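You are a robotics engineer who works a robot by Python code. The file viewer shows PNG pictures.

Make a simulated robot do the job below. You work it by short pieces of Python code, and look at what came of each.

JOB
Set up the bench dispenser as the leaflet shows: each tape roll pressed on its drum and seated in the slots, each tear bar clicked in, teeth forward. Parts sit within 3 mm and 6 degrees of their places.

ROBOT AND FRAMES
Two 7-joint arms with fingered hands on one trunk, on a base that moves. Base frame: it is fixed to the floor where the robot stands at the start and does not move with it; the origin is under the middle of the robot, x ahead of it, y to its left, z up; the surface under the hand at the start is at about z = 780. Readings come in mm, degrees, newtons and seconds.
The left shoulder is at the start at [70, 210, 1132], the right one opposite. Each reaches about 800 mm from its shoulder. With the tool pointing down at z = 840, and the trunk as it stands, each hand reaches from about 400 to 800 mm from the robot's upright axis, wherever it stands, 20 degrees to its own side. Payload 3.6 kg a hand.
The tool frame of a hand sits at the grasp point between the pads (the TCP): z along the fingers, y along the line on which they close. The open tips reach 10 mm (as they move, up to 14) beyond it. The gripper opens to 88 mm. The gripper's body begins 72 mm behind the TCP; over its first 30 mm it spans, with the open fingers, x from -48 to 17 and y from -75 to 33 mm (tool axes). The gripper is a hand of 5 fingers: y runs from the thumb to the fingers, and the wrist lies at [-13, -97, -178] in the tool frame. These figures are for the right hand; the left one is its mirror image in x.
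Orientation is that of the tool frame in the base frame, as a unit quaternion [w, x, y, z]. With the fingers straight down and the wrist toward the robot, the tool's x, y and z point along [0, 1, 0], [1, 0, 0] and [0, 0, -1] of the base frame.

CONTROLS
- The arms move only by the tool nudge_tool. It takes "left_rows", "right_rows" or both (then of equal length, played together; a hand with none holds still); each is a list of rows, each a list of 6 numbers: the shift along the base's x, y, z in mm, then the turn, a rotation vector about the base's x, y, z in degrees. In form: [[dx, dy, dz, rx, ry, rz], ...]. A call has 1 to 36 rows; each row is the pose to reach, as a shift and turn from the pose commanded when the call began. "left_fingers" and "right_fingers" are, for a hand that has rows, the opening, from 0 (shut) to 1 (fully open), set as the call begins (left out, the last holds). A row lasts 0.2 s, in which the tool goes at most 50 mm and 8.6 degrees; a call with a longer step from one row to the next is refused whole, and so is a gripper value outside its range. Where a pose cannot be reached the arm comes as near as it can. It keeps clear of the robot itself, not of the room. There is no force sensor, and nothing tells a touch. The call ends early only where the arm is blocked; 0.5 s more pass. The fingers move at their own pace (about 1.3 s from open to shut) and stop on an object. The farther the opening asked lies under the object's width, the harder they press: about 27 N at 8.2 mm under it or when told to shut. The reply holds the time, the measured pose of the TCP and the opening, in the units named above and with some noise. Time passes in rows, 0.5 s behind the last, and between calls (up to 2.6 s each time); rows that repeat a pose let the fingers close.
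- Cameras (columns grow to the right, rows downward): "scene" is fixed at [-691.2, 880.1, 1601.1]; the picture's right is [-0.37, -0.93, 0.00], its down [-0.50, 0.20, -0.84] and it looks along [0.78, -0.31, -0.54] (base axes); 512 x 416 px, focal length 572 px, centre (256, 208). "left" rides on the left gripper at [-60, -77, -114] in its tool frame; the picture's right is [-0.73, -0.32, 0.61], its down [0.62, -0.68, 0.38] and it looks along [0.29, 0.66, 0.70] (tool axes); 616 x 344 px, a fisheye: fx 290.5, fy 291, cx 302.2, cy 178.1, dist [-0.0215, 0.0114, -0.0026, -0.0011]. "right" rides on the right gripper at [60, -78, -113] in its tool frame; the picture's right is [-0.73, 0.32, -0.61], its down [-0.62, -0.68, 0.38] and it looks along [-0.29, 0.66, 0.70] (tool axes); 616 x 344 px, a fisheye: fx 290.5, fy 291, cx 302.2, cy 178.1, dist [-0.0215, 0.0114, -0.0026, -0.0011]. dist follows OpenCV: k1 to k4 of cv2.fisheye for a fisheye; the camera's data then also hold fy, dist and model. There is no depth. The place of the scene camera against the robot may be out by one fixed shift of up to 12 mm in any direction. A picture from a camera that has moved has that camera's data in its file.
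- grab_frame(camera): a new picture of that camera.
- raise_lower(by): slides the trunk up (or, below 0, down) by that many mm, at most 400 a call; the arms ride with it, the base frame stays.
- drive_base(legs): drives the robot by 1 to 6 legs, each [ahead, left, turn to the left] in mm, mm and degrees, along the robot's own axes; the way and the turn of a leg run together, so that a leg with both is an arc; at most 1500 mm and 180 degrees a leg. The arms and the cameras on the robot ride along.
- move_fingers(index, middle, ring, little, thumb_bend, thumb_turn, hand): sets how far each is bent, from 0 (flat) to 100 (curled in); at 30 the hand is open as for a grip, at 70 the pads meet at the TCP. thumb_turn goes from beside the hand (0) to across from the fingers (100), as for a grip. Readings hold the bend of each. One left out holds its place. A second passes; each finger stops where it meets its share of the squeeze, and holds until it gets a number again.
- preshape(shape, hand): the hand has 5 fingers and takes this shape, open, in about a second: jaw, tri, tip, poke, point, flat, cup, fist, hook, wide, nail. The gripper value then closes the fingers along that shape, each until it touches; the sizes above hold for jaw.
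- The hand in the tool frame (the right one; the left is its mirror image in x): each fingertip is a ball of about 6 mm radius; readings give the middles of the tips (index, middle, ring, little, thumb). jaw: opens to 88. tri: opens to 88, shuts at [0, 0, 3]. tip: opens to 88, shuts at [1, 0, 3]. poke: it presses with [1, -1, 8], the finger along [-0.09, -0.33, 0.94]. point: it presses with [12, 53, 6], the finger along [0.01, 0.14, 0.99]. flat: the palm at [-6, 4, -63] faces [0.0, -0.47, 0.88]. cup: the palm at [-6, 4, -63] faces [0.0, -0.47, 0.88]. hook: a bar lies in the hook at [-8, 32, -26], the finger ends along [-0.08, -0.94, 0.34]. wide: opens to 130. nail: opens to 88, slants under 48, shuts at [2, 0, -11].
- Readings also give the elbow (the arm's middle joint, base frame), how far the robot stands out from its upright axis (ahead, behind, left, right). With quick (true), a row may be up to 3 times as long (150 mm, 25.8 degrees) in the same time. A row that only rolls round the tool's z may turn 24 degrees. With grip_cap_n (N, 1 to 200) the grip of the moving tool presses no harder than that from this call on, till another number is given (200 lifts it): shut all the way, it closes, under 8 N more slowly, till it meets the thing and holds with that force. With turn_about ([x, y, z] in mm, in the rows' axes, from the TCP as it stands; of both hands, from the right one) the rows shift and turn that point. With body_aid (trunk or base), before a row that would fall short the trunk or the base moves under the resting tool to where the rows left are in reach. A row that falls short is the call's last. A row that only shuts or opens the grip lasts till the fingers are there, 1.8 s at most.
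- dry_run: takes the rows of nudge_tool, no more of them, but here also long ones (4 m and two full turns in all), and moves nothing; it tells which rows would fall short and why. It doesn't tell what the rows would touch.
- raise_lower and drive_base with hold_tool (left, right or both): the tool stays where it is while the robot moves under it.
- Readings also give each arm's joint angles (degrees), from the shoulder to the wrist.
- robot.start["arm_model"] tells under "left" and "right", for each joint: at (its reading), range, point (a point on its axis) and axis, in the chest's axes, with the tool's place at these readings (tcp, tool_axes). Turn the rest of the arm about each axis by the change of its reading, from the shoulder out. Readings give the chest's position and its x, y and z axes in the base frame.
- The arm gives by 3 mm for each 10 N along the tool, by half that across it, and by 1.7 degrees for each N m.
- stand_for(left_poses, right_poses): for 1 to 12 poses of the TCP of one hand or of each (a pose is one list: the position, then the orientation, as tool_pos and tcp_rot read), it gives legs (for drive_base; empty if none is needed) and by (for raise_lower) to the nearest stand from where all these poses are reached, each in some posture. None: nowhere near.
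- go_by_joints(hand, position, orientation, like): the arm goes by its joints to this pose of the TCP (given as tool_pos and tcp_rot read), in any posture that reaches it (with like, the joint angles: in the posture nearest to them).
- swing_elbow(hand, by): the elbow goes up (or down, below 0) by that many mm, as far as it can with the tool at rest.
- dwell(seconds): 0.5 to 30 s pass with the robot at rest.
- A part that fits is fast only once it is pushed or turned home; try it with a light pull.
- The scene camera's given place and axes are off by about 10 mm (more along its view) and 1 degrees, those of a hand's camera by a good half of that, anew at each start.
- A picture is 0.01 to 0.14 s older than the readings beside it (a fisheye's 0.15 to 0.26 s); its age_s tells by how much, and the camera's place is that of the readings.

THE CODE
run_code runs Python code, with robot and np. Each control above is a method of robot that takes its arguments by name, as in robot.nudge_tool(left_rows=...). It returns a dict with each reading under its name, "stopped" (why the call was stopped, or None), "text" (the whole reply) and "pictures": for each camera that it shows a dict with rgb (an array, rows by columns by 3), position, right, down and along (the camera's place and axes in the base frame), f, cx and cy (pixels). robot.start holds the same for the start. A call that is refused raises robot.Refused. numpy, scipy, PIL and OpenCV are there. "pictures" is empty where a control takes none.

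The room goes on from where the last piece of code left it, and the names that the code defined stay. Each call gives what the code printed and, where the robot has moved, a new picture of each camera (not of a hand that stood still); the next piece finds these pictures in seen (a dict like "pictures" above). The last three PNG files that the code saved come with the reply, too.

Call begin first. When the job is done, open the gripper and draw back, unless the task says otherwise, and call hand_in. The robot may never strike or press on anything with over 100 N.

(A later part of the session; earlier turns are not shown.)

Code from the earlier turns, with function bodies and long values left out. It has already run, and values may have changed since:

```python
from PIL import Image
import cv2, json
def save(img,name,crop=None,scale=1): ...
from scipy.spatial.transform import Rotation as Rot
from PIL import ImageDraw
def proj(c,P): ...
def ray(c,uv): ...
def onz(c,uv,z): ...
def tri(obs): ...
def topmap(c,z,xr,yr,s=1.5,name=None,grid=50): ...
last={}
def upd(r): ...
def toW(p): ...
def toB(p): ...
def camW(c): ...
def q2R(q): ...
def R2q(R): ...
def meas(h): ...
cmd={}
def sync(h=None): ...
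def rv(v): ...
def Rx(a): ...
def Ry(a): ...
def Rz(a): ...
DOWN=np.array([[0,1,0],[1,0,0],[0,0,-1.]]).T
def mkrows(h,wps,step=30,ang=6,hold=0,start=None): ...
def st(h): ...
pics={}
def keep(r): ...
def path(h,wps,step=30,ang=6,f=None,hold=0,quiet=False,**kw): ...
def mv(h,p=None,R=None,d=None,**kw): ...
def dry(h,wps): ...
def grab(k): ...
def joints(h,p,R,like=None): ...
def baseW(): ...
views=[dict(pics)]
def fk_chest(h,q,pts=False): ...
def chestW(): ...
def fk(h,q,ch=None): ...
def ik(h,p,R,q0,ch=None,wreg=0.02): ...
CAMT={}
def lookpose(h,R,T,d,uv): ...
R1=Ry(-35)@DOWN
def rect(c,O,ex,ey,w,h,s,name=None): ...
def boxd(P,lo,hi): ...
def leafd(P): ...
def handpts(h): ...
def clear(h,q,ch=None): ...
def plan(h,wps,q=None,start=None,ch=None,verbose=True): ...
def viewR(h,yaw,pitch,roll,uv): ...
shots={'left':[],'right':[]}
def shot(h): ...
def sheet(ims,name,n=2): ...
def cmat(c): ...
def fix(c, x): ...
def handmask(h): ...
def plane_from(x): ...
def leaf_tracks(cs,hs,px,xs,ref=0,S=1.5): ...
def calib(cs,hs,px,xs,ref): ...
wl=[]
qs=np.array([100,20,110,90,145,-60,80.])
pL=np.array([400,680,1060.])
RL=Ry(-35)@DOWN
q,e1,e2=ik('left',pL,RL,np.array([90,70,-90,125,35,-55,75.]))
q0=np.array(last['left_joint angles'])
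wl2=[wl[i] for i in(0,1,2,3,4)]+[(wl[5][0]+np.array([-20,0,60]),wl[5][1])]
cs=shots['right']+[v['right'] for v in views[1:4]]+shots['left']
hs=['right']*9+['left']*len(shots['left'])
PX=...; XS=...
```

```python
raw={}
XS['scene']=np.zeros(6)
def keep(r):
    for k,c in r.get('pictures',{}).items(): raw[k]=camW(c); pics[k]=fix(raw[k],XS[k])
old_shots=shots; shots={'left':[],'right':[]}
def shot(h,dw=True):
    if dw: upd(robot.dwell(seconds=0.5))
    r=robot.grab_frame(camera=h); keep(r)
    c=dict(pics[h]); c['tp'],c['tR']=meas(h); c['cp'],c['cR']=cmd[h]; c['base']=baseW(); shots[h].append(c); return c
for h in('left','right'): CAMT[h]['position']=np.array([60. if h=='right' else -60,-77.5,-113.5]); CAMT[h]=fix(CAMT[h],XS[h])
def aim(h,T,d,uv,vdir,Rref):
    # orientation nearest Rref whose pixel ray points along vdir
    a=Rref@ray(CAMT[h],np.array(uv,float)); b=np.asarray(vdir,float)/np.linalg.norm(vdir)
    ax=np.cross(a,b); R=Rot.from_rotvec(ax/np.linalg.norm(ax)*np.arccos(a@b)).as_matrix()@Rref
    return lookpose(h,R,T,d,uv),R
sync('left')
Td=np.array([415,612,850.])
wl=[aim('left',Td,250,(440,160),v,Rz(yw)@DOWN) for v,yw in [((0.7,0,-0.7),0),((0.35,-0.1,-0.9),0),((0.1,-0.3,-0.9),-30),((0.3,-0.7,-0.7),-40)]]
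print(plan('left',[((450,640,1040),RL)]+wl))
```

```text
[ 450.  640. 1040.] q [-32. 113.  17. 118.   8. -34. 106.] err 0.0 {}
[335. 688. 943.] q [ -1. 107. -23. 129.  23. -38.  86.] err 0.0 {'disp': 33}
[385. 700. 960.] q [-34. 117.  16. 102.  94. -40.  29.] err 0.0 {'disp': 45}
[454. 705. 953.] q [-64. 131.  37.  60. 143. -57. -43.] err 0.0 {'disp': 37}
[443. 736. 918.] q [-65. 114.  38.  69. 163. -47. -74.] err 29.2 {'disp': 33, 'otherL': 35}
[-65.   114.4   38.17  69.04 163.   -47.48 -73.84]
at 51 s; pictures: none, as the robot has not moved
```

```python
mv('left',(400,680,1060),RL,step=25)
pL2=np.array([440,620,1060.])
q,e1,e2=ik('left',pL2,RL,np.array([90,70,-90,125,35,-55,75.])); print(q,e1,e2)
r=joints('left',pL2,RL,like=q); print(r['text'][:300])
```

```text
left pos [ 400.6  677.6 1060.8] err [ 0.6 -2.4  0.8] rot err [-0.4 -0.2 -0.3] gap 87.8 q [-2, 121, -16, 125, -7, -27, 126] elbow [ -22.  778. 1295.]
[ 83.99  80.08 -83.   122.22  26.87 -45.74  69.33] 0.0010856583733334171 0.0003251195637973641
left pos [ 439.5  619.5 1060.2] err [-0.5 -0.5  0.2] rot err [0.1 0.4 0.2] gap 87.8 q [74, 80, -72, 123, 27, -47, 67] elbow [  22.  806. 1134.]
time: 57.1
left_tool_pos: [143.0, 746.0, 1060.2]
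left_tcp_rot: [0.16, 0.515, 0.804, 0.251]
left_finger_gap: 87.8
left_shape: jaw
left_bend: [30.0, 30.0, 30.0, 30.0, 30.0, 97.0]
left_fingertips: [[-5.4, 49.4, 1.5], [9.6, 49.6, 2.9], [23.3, 50.0, 0.6], [36.0, 47.9, -16.1], [-0.7, -50.3, 0.9]]
left_joi
at 57 s; pictures: scene, left
```

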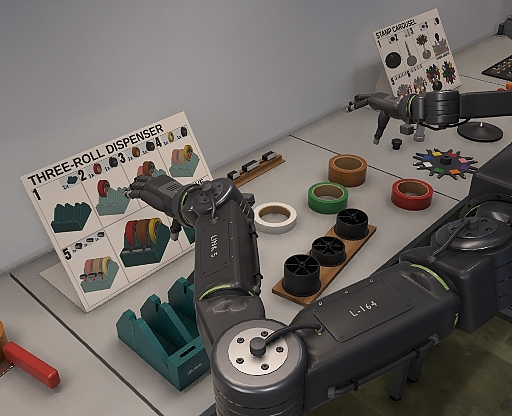

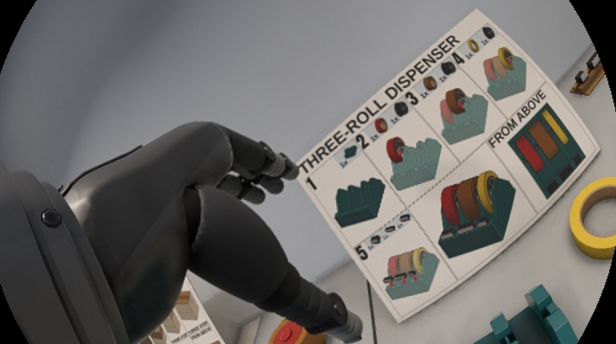

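```python
plan('left',wl)
for w in wl:
    if not mv('left',*w,step=25): break
    shot('left')
sheet([cv2.resize(c['rgb'][:,260:],None,fx=2,fy=2,interpolation=cv2.INTER_CUBIC) for c in shots['left']],'a.png')
```

```text
[335. 688. 943.] q [ 57.  95. -72. 129.  32. -45.  66.] err 0.0 {'disp': 33}
[385. 700. 960.] q [ 85.  78. -84. 102.  76. -64.  26.] err 0.0 {'disp': 45}
[454. 705. 953.] q [  97.   56. -104.   60.  115.  -68.  -34.] err 0.0 {'disp': 37}
[443. 736. 918.] q [ 68.  61. -69.  48. 134. -71. -68.] err 0.0 {'disp': 27, 'otherL': 20}
left pos [335.9 687.7 942.2] err [ 0.7 -0.3 -0.6] rot err [-0.1 -0.1  0.1] gap 87.8 q [64, 96, -78, 130, 32, -46, 65] elbow [ -58.  818. 1160.]
left pos [384.5 699.8 959.2] err [-0.1 -0.1 -0.8] rot err [-0.2 -0.1  0.2] gap 87.8 q [71, 78, -68, 103, 74, -67, 26] elbow [  34.  805. 1128.]
left pos [453.1 706.7 952.8] err [-0.9  1.4  0.2] rot err [ 0.1  0.2 -0. ] gap 87.8 q [83, 57, -77, 61, 100, -76, -30] elbow [ 131.  751. 1133.]
left pos [443.1 736.6 917.9] err [ 0.4  0.9 -0.6] rot err [0.  0.  0.2] gap 87.8 q [64, 61, -61, 50, 130, -71, -66] elbow [ 100.  766. 1088.]
at 66 s; pictures: scene, left, a.png
```

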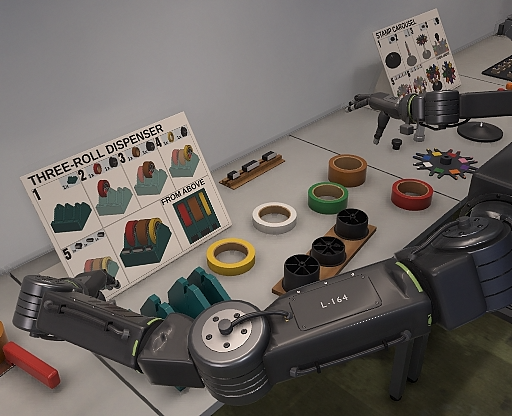

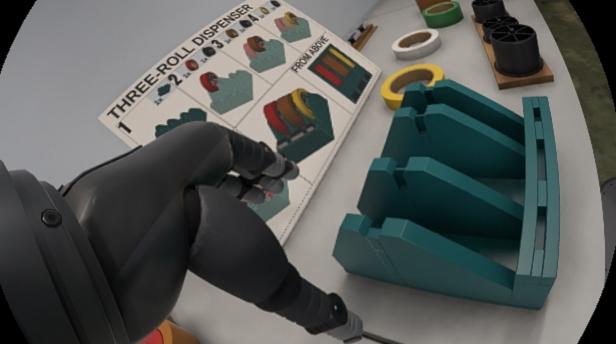

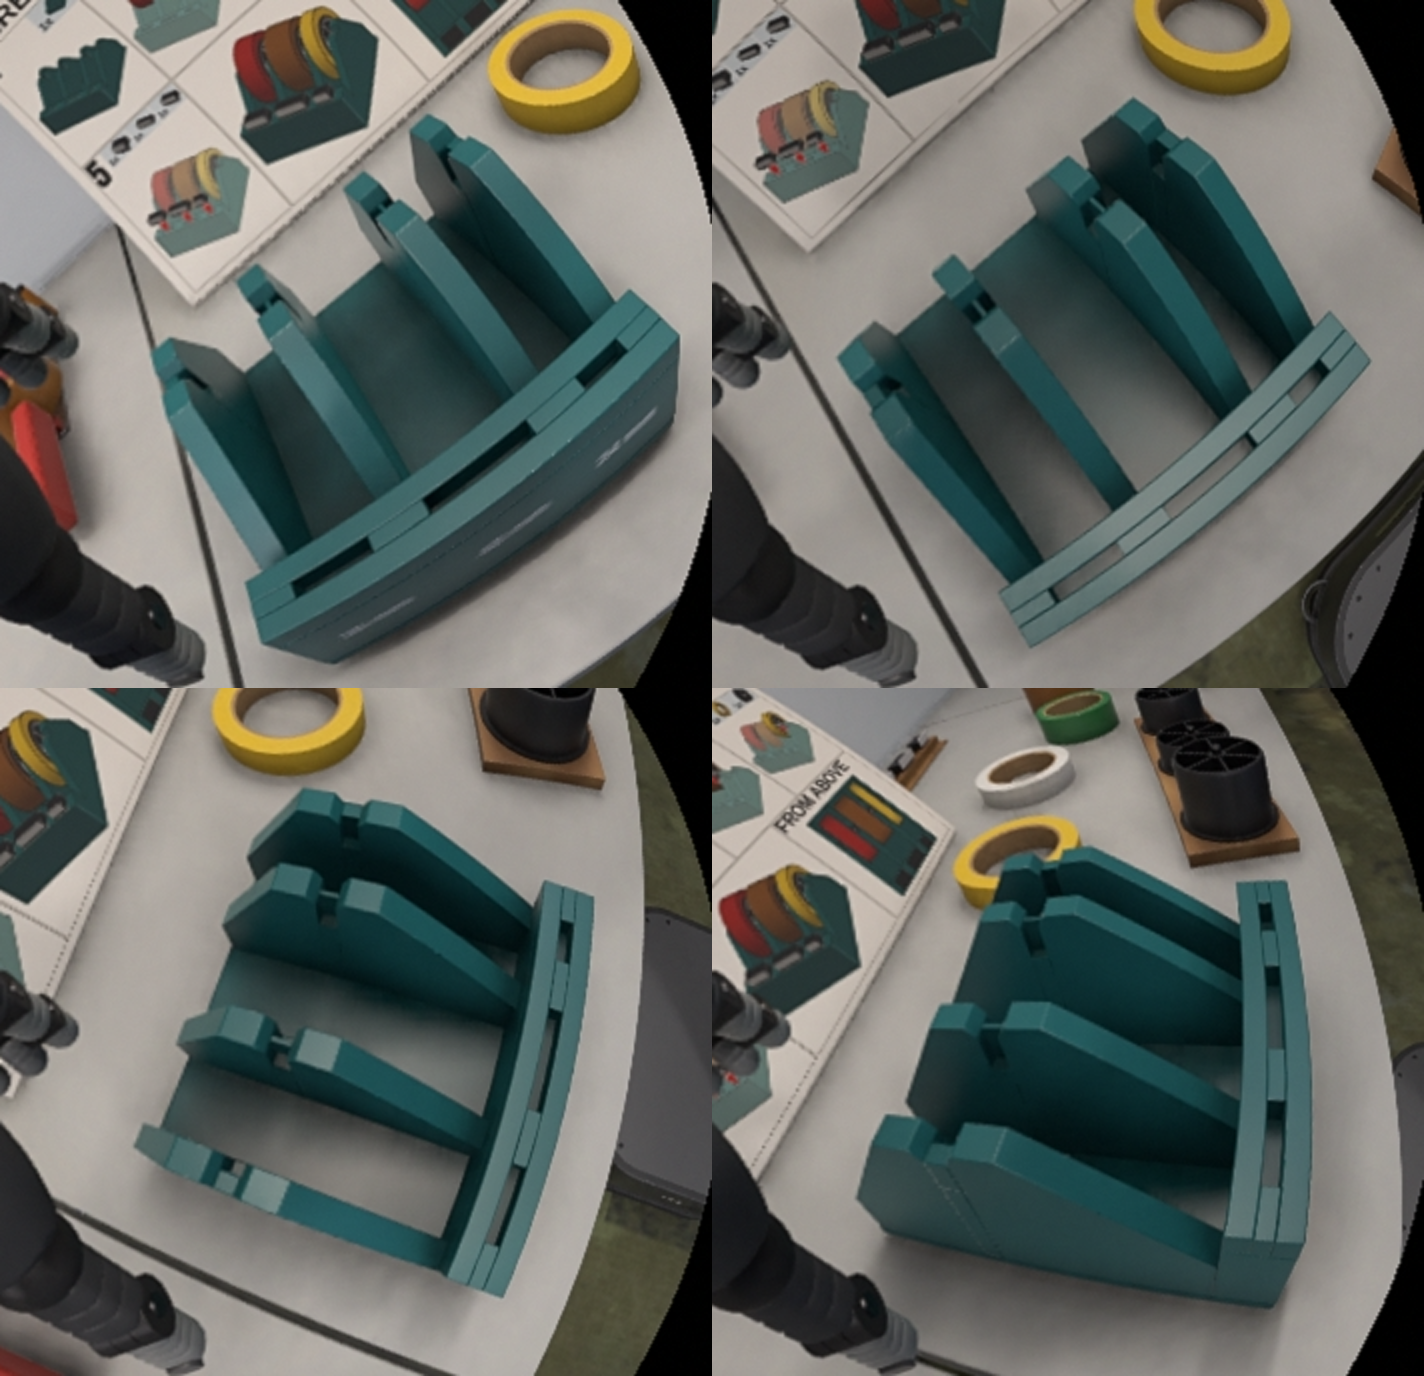

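```python
DV=shots['left'][:4]
def sp(i,X,Y): return (DV[i],(260+(X-712*(i%2)+.5)/2-.5,(Y-688*(i//2)+.5)/2-.5))
pts={'BL':[(247,581),(1000,593),(446,1274),(1226,1238)],'FL':[(266,648),(1031,646),(502,1296),(1303,1243)],'BR':[(630,291),(1331,312),(545,881),(1238,883)],'FR':[(680,338),(1370,360),(594,897),(1286,881)],
'botFL':[(333,663),None,None,(1275,1306)],
'w1 top back-left':[(152,349),(838,357),(166,1170),(876,1144)],
'w1 top front-left':[(168,408),(878,435),(274,1211),(996,1157)],
'w4 top back-right':[(430,115),(1135,98),(304,788),(1011,856)],
'w4 top front-right':[(489,149),(1210,157),(404,805),(1094,849)]}
for k,v in pts.items(): print(k,*tri([sp(i,*p) for i,p in enumerate(v) if p]))
```

```text
BL [343.78 703.22 845.36] [2.1, 1.4, 2.0, 1.8]
FL [316.66 703.47 844.27] [3.2, 0.8, 1.1, 2.1]
BR [341.75 524.24 845.63] [2.4, 1.4, 1.3, 0.8]
FR [315.36 524.23 845.27] [2.9, 0.8, 1.5, 1.0]
botFL [317.42 704.18 786.72] [0.5, 0.5]
w1 top back-left [463.23 701.72 874.82] [1.5, 1.6, 0.6, 1.2]
w1 top front-left [418.09 701.53 877.31] [1.1, 1.9, 1.0, 3.3]
w4 top back-right [461.41 522.88 873.95] [1.7, 1.5, 1.5, 0.4]
w4 top front-right [415.01 524.42 874.13] [1.8, 0.6, 2.5, 1.6]
at 66 s; pictures: none, as the robot has not moved
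```

```python
def tm(c,z,xr,yr,s,grid=10,gain=1.0):
    c=dict(c); c['rgb']=np.clip(255*(c['rgb']/255.)**(1/gain),0,255).astype(np.uint8)
    return np.array(topmap(c,z,xr,yr,s,None,grid))
Image.fromarray(np.vstack([tm(c,845,(305,355),(510,715),6.5,10,1.3) for c in DV])).save('a.png')
Image.fromarray(np.vstack([tm(c,875,(412,468),(510,715),6.5,10,1.3) for c in DV])).save('b.png')
for c in DV: print(c['position'],c['base'])
```

```text
[ 237.83  613.9  1027.56] (array([-128.6 ,  301.37]), -0.10000000000000142)
[ 324.61  638.27 1080.75] (array([-128.6 ,  301.37]), -0.10000000000000142)
[ 389.98  689.62 1087.35] (array([-128.6 ,  301.37]), -0.10000000000000142)
[ 343.9   782.01 1018.62] (array([-128.6 ,  301.37]), -0.10000000000000142)
at 66 s; pictures: a.png, b.png
```

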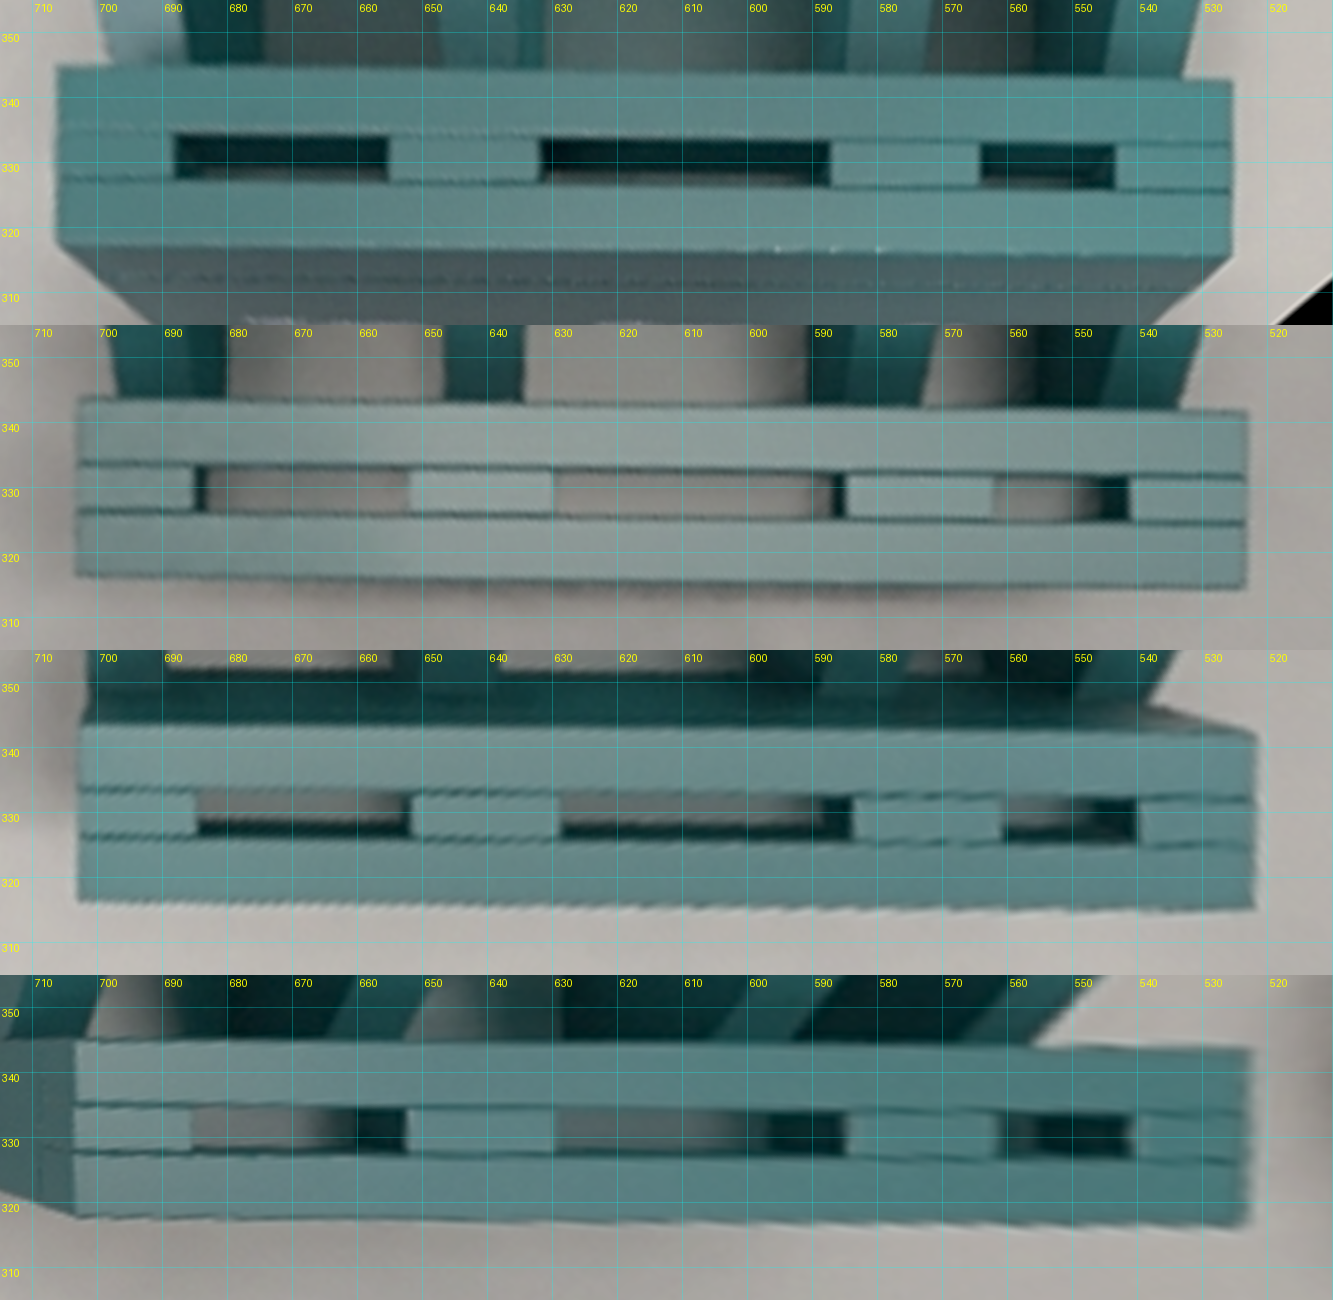

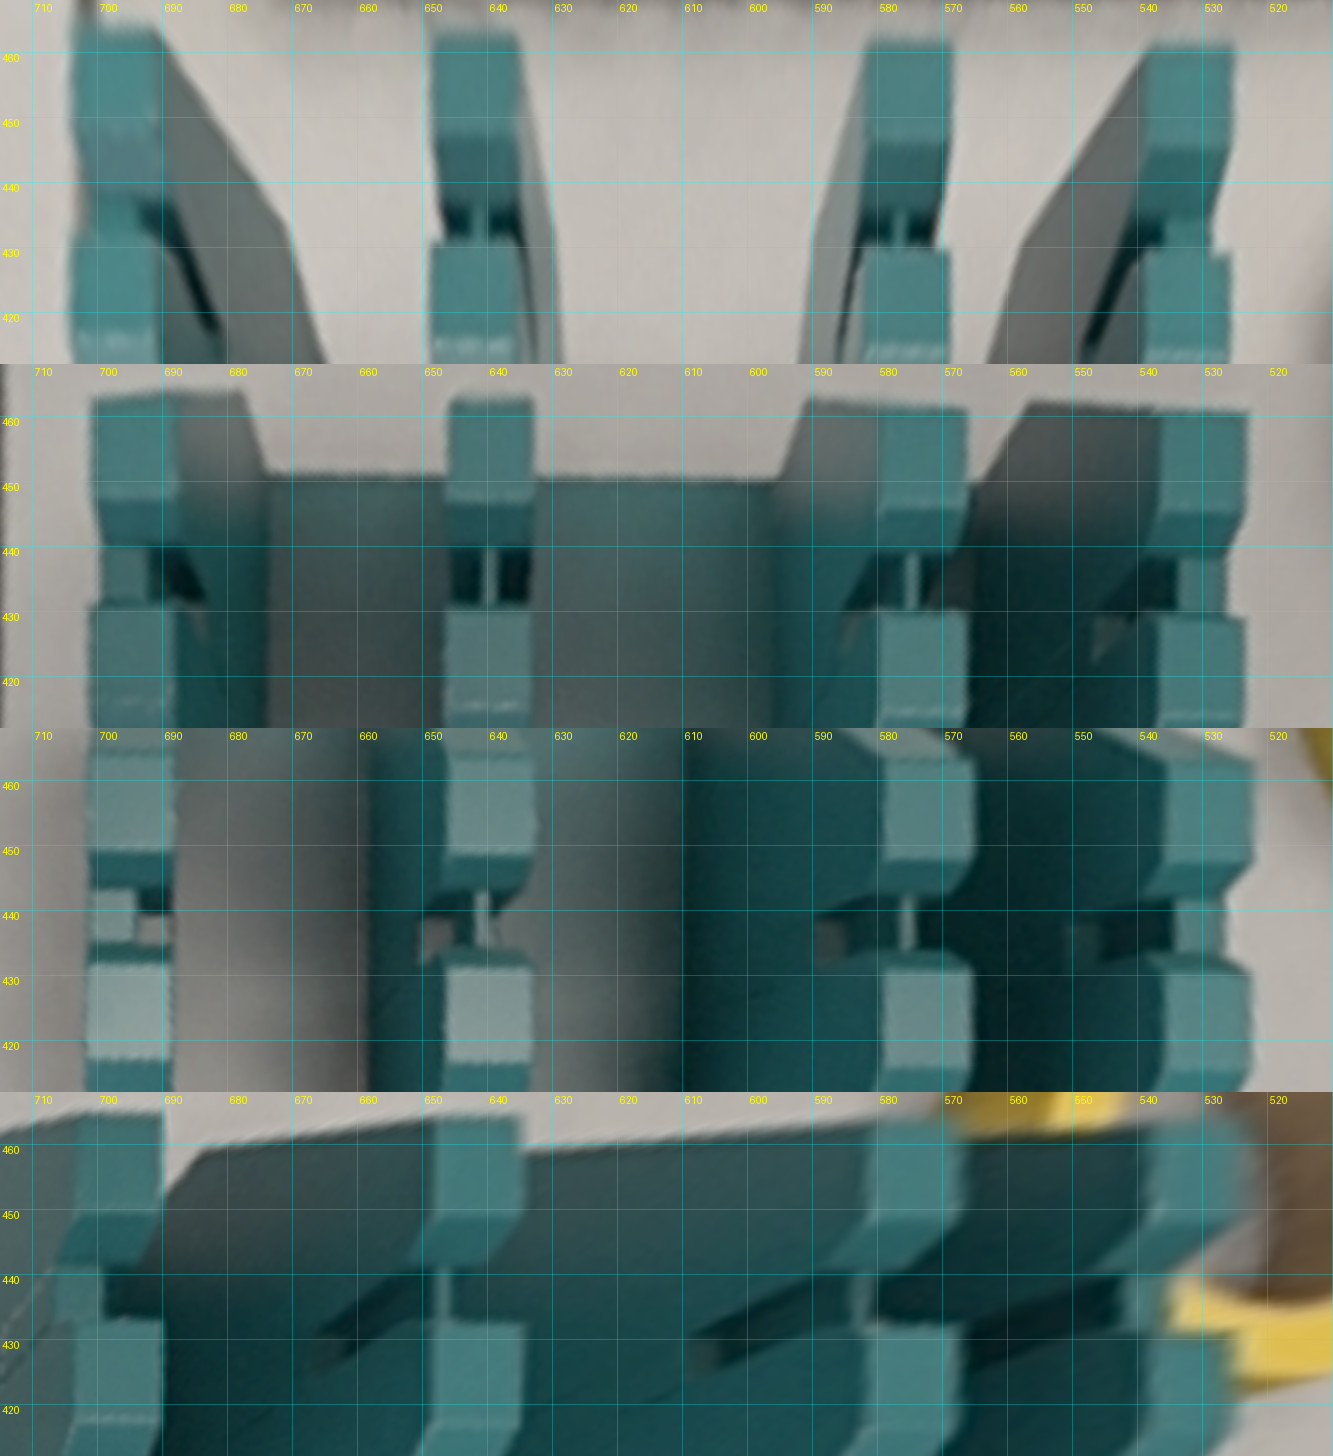

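```python
LPARK=(np.array([270,760,980.]),Ry(-35)@DOWN)
plan('left',[((430,730,980),None),LPARK])
path('left',[((430,730,980),None),LPARK],step=25)
wr=[aim('right',T_,d,(170,160),v,Rz(yw)@DOWN) for T_,d,v,yw in [((371,108,820),220,(0.15,0.05,-1),0),((351,233,810),220,(0.15,0.05,-1),0),((335,350,830),220,(0.15,0.05,-1),0),((351,280,815),250,(0.8,0.5,-0.45),20),((365,140,815),250,(0.8,0.4,-0.45),20)]]
plan('right',wr);
```

```text
[430. 730. 980.] q [ 75.  68. -73.  59. 134. -71. -60.] err 0.0 {'otherL': 38}
[270. 760. 980.] q [ 51. 120. -84. 128. 121.  19. -29.] err 0.0 {}
left pos [269.3 760.5 982.5] err [-0.7  0.5  2.5] rot err [-0.2 -0.   0. ] gap 87.8 q [68, 120, -94, 129, 139, 12, -51] elbow [-180.  791. 1197.]
[369.  32. 907.] q [ 105.   57. -117.  106. -101.   66. -130.] err 0.0 {'drums': 30, 'rolls': 46}
[349. 157. 897.] q [ 107.   38. -121.  110. -102.   64. -107.] err 0.0 {'drums': 18, 'rolls': 41}
[333. 274. 917.] q [ 112.   17. -121.  105.  -93.   62.  -94.] err 0.0 {'drums': 28}
[297. 160. 863.] q [ -18.   31.  -11.  136. -163.   38. -163.] err 5.8 {'table': 43, 'drums': 12, 'rolls': 48}
[302.  27. 869.] q [ -33.   54.    9.  131. -152.   21. -155.] err 0.0 {'table': 46, 'drums': 11, 'rolls': 20}
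at 70 s; pictures: scene, left
```

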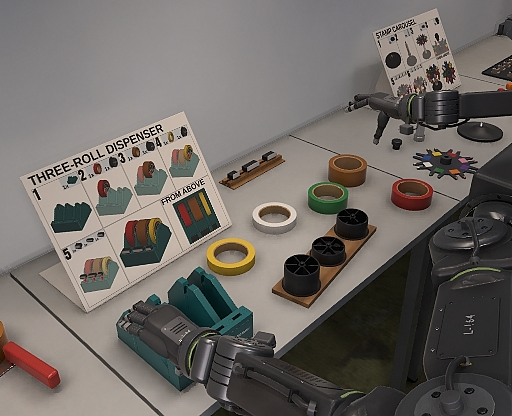

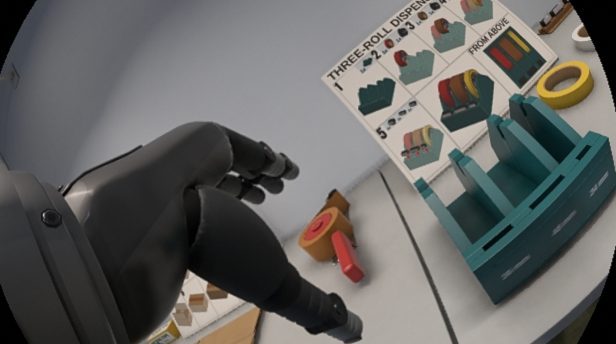

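```python
w4=aim('right',(351,260,815),260,(170,160),(0.25,0.8,-0.6),Rz(50)@DOWN)
ww=[(w[0]+np.array([0,0,10]),w[1]) for w in wr[:3]]
plan('right',ww+[(w4[0]+np.array([0,0,30]),w4[1]),w4]);
for w in ww:
    if not mv('right',*w,step=25): break
    shot('right')
sheet([cv2.resize(c['rgb'][:,:356],None,fx=2,fy=2,interpolation=cv2.INTER_CUBIC) for c in shots['right']],'a.png')
```

```text
[369.  32. 917.] q [ 107.   57. -117.  106.  -99.   66. -130.] err 0.0 {'drums': 40}
[349. 157. 907.] q [ 109.   38. -121.  111. -100.   64. -107.] err 0.0 {'drums': 28}
[333. 274. 927.] q [ 114.   17. -121.  106.  -91.   62.  -95.] err 0.0 {'drums': 38}
[385. 130. 909.] q [ 114.   53. -146.  102. -157.  -22. -105.] err 1.4 {'drums': 29, 'rolls': 47}
[385. 130. 879.] q [ 108.   52. -145.  100. -152.  -22. -113.] err 0.0 {'drums': 0, 'rolls': 17}
right pos [368.   31.3 919.3] err [-0.9 -0.4  2.8] rot err [-0.5  0.   0. ] gap 87.8 q [88, 60, -91, 107, -106, 79, -133] elbow [ 119. -162. 1135.]
right pos [346.3 157.5 909.6] err [-2.7  0.8  3.1] rot err [-0.6 -0.1  0. ] gap 87.8 q [105, 41, -114, 112, -102, 70, -109] elbow [ 186.  -91. 1195.]
right pos [331.5 274.7 928.5] err [-1.5  1.   2. ] rot err [-0.6 -0.1  0. ] gap 87.8 q [110, 20, -114, 107, -94, 70, -96] elbow [ 227.    7. 1230.]
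at 77 s; pictures: scene, right, a.png
```

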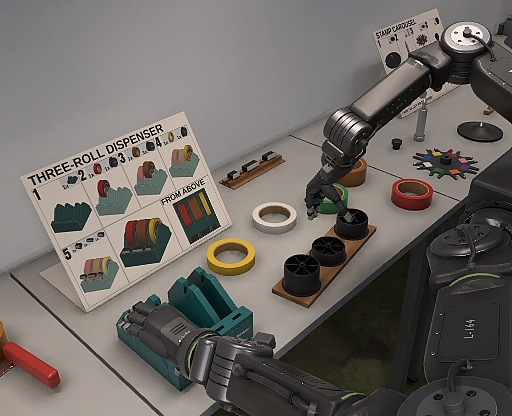

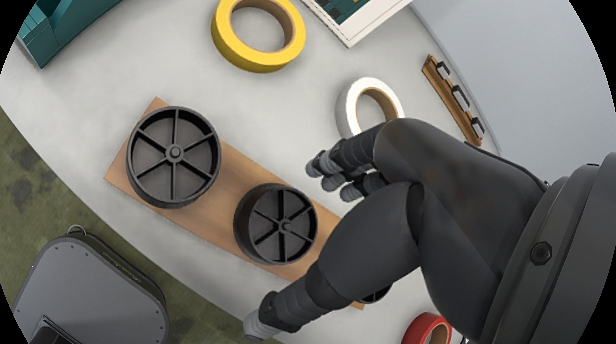

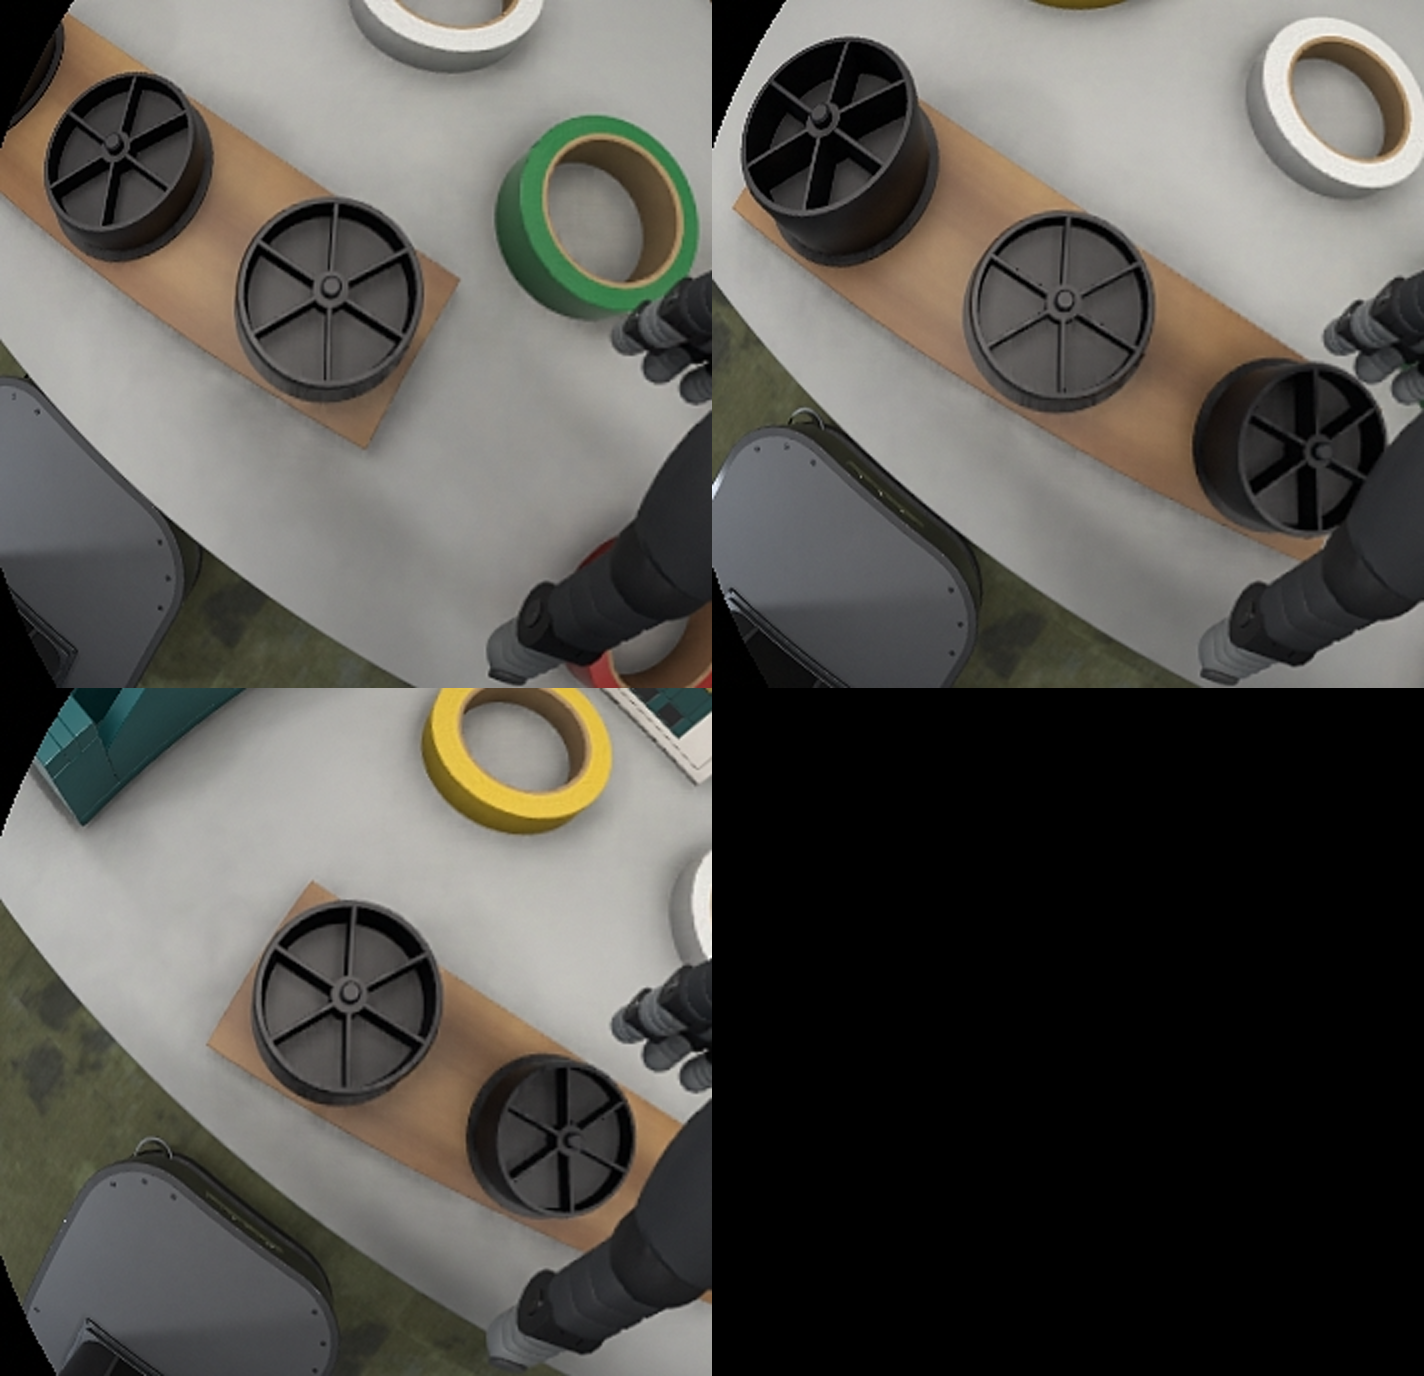

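```python
RV=shots['right'][:3]
def sp(i,X,Y): return (RV[i],((X-712*(i%2)+.5)/2-.5,(Y-688*(i//2)+.5)/2-.5))
pts={'pinA':[(331,286),(1321,451),None],'pinB':[(112,139),(1065,298),(573,1140)],'pinC':[None,(819,113),(351,992)],
'boardFL':[None,(733,208),(206,1045)],'boardFR':[(367,450),(1322,560),None]}
for k,v in pts.items(): print(k,*tri([sp(i,*p) for i,p in enumerate(v) if p]))
def circ(C,r,ax=(0,0,1),n=90,a0=0,a1=360):
    ax=np.asarray(ax,float);ax=ax/np.linalg.norm(ax); e1=np.array([1.,0,0])-ax[0]*ax
    if np.linalg.norm(e1)<0.3: e1=np.array([0,1.,0])-ax[1]*ax
    e1/=np.linalg.norm(e1); e2=np.cross(ax,e1); t=np.radians(np.linspace(a0,a1,n))
    return np.asarray(C,float)+r*(np.cos(t)[:,None]*e1+np.sin(t)[:,None]*e2)
def overlay(c,curves,crop=None,S=4,name=None,gain=1.0,dots=True):
    img=np.clip(255*(c['rgb']/255.)**(1/gain),0,255).astype(np.uint8)
    if crop is None:
        uv=np.vstack([proj(c,k) for k in curves]); uv=uv[uv[:,0]>-999]
        crop=(int(max(uv[:,0].min()-15,0)),int(max(uv[:,1].min()-15,0)),int(min(uv[:,0].max()+15,img.shape[1])),int(min(uv[:,1].max()+15,img.shape[0])))
    x0,y0,x1,y1=crop; im=Image.fromarray(np.ascontiguousarray(img[y0:y1,x0:x1])).resize((int((x1-x0)*S),int((y1-y0)*S)),Image.BICUBIC); dr=ImageDraw.Draw(im)
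    cols=[(255,255,0),(0,255,255),(255,0,255),(0,255,0),(255,128,0),(255,255,255)]
    for i,k in enumerate(curves):
        uv=(proj(c,np.atleast_2d(k))-[x0,y0]+.5)*S-.5
        for u,v in uv: dr.ellipse([u-.8,v-.8,u+.8,v+.8],fill=cols[i%6])
    if name: im.save(name)
    return im
def hcat(ims,name):
    W=sum(i.width for i in ims);H=max(i.height for i in ims); o=Image.new('RGB',(W,H));x=0
    for i in ims: o.paste(i,(x,0)); x+=i.width
    o.save(name)
```

```text
pinA [377.48 118.05 835.18] [0.1, 0.1]
pinB [358.98 235.   823.  ] [0.7, 1.7, 1.3]
pinC [339.91 350.97 847.04] [0.6, 0.6]
boardFL [287.63 390.86 786.74] [0.8, 0.8]
boardFR [343.08  65.7  799.61] [2.7, 2.3]
at 77 s; pictures: none, as the robot has not moved
```

```python
DR={'red':np.array([377.5,118.0,835.]),'yellow':np.array([359,235.,823.]),'brown':np.array([340,351.,847.])}
def drumc(P): return [circ(P,4,n=20),circ(P-[0,0,5.5],37.5),circ([P[0],P[1],792],41.5)]
hcat([overlay(RV[0],drumc(DR['red']),S=5,gain=1.5),overlay(RV[1],drumc(DR['red']),S=5,gain=1.5)],'a.png')
hcat([overlay(RV[0],drumc(DR['yellow']),S=5,gain=1.5),overlay(RV[1],drumc(DR['brown']),S=5,gain=1.5)],'b.png')
hcat([overlay(DV[3],drumc(DR['brown']),S=9,gain=1.7),overlay(DV[3],[circ(DR['brown'],1,n=3)],crop=(480,15,565,92),S=9,gain=2)],'c.png')
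```

```text
at 77 s; pictures: a.png, b.png, c.png
```

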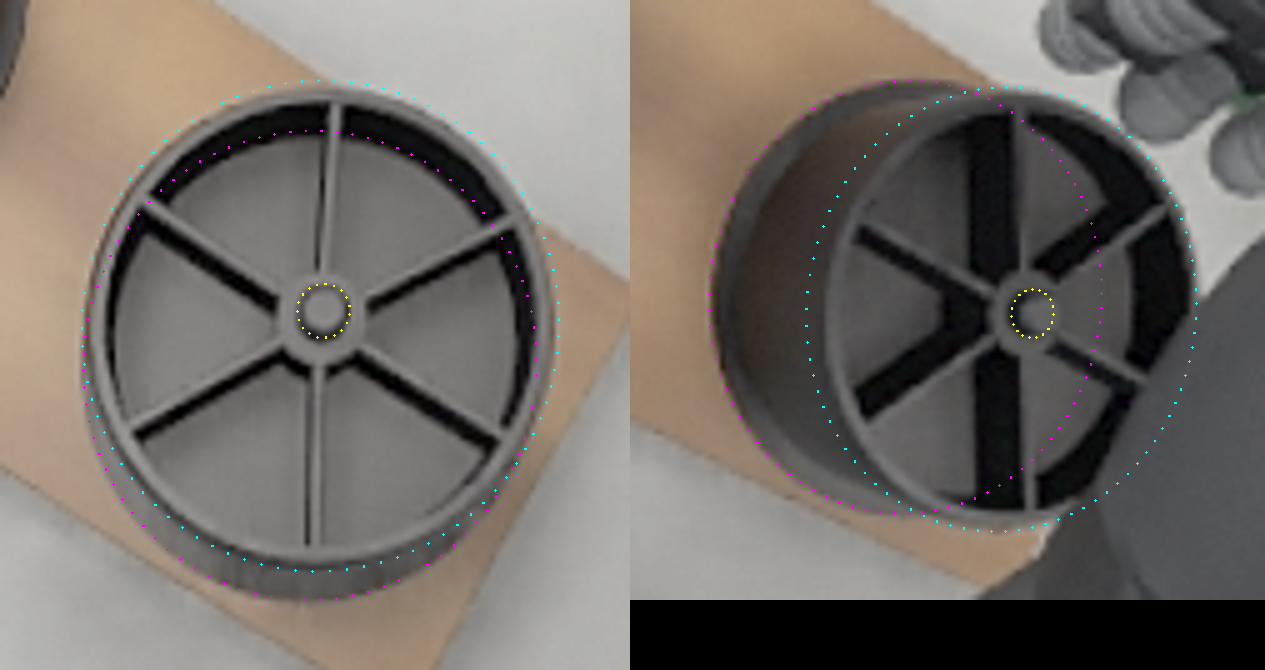

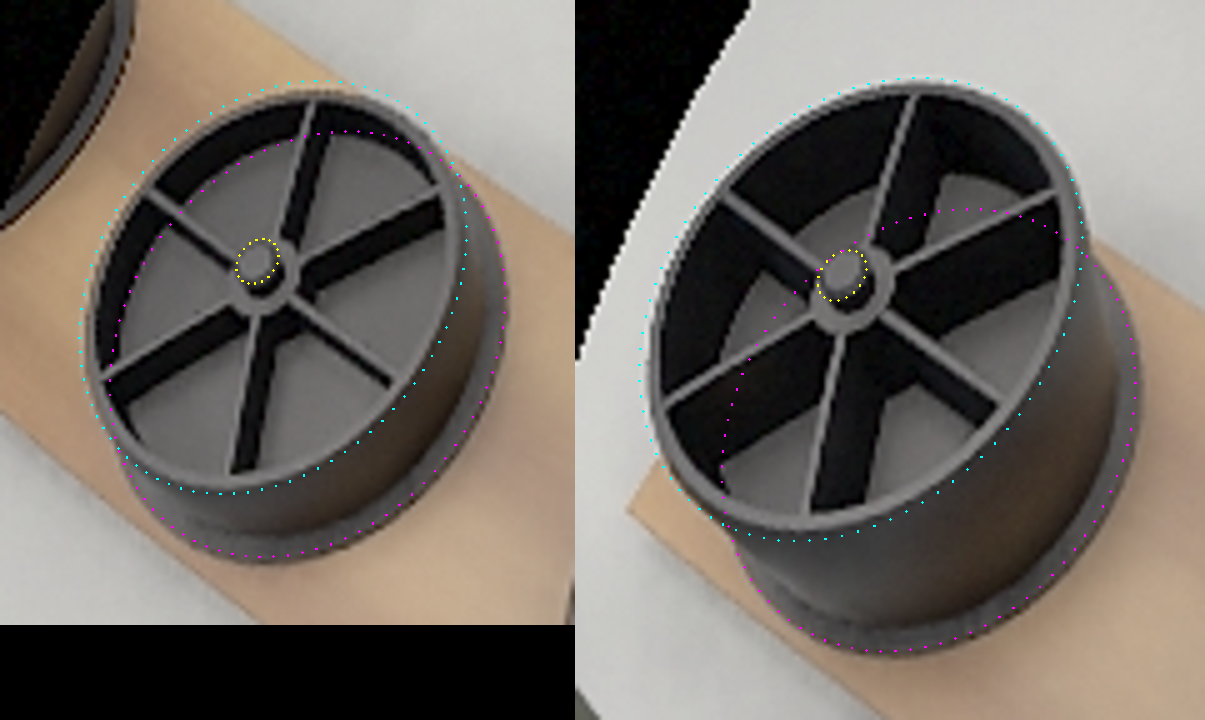

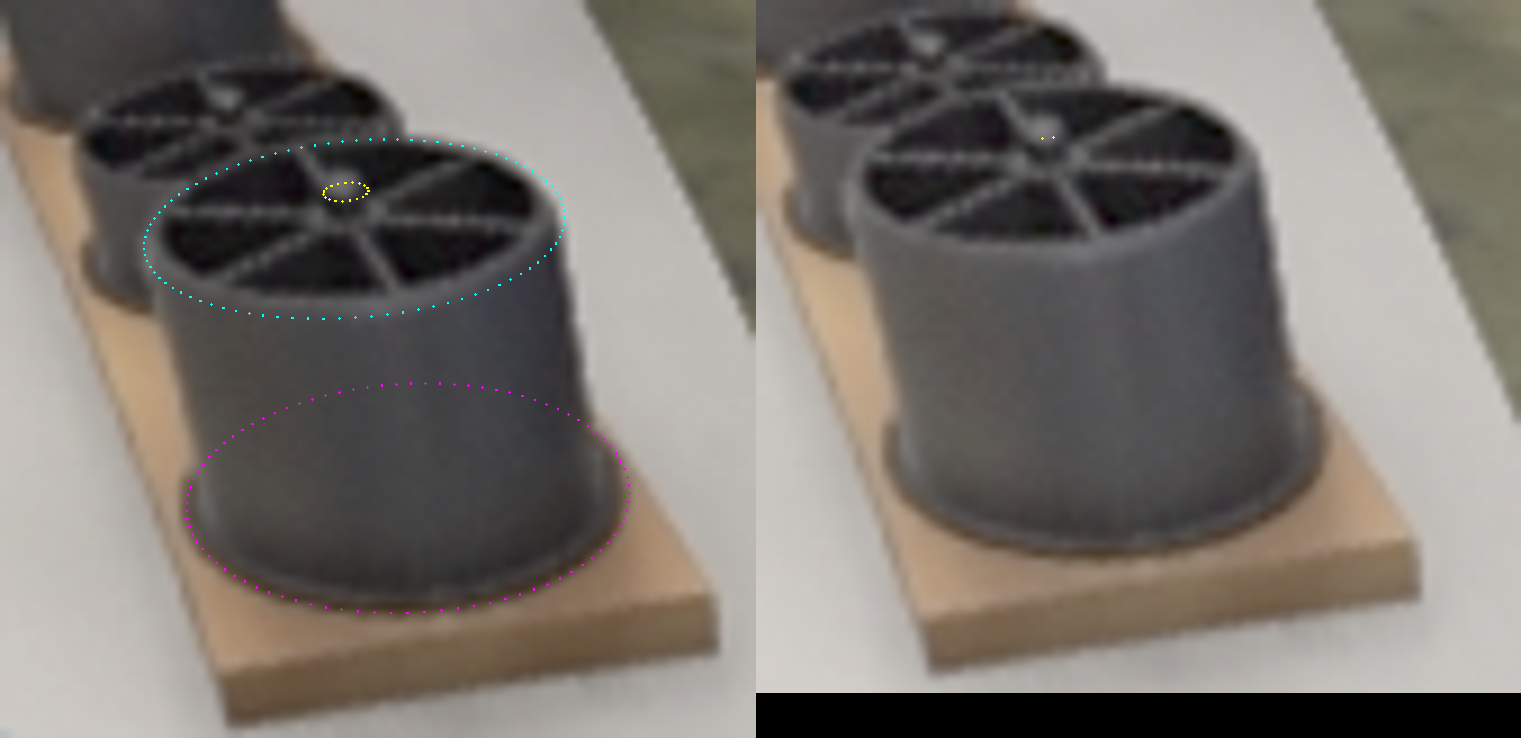

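```python
RH=Rz(35)@DOWN
plan('right',[((400,380,1000),RH)])
wl_=aim('left',(400,380,1030),290,(430,170),(0.55,-0.83,-0.1),Rz(-40)@Ry(-55)@DOWN)
plan('left',[wl_])
print(wl_)
```

```text
[ 400.  380. 1000.] q [ 109.   14. -107.   95. -102.   52. -125.] err 0.0 {}
[ 372.  549. 1055.] q [ 45.  86. -55. 112.  13.  29.  70.] err 0.0 {}
(array([ 371.58,  549.36, 1054.65]), array([[ 0.79,  0.36,  0.49],
       [ 0.61, -0.44, -0.66],
       [-0.02,  0.82, -0.57]]))
at 77 s; pictures: none, as the robot has not moved
```

```python
mv('right',(400,380,1000),RH)
path('left',[((330,680,1050),None),wl_],step=25)
r=upd(robot.preshape(shape='wide',hand='right'))
def fing(h): print(h,'gap',last[h+'_finger_gap'],'bend',last[h+'_bend'],'tips',last[h+'_fingertips'])
fing('right'); ims=[]
for f in (1.0,0.9,0.8,0.7):
    mv('right',d=(0,0,0),f=f,hold=2,quiet=True); fing('right'); ims.append(shot('left'))
sheet([cv2.resize(c['rgb'][:,260:],None,fx=2,fy=2,interpolation=cv2.INTER_CUBIC) for c in ims],'a.png')
```

```text
right pos [ 399.6  379.7 1002.3] err [-0.4 -0.3  2.3] rot err [-0.4 -0.4 -0.1] gap 87.8 q [109, 14, -107, 96, -103, 52, -124] elbow [ 231.   41. 1240.]
left pos [ 370.4  551.  1055.9] err [-1.1  1.6  1.2] rot err [ 0.1 -0.   0.1] gap 87.8 q [37, 86, -47, 112, 13, 29, 71] elbow [ -16.  814. 1117.]
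right gap 128.2 bend [13.0, 16.0, 16.0, 3.0, 0.0, 100.0] tips [[5.1, 69.9, -12.3], [-8.8, 69.4, -10.8], [-22.6, 67.3, -11.0], [-38.3, 63.0, -28.3], [-0.3, -71.6, -12.6]]
right gap 129.6 bend [13.0, 15.0, 12.0, 0.0, 0.0, 100.0] tips [[5.3, 69.6, -13.4], [-8.8, 71.0, -10.7], [-23.2, 70.8, -14.4], [-37.8, 64.8, -31.6], [-0.6, -71.2, -13.0]]
right gap 116.9 bend [20.0, 21.0, 18.0, 11.0, 0.0, 100.0] tips [[5.0, 63.2, -5.7], [-9.2, 64.3, -4.9], [-23.3, 64.6, -8.5], [-37.3, 58.9, -24.8], [0.0, -63.7, -6.0]]
right gap 104.7 bend [26.0, 25.0, 24.0, 18.0, 0.0, 100.0] tips [[4.1, 56.5, -1.5], [-9.7, 57.7, -2.0], [-22.7, 58.3, -4.4], [-36.5, 56.6, -22.1], [0.1, -57.9, -2.8]]
right gap 89.7 bend [30.0, 29.0, 29.0, 29.0, 26.0, 97.0] tips [[5.5, 50.4, 2.0], [-8.5, 51.2, 3.3], [-22.7, 52.4, -0.6], [-36.1, 49.3, -16.4], [-0.5, -51.9, 0.9]]
at 91 s; pictures: scene, right, left, a.png
```

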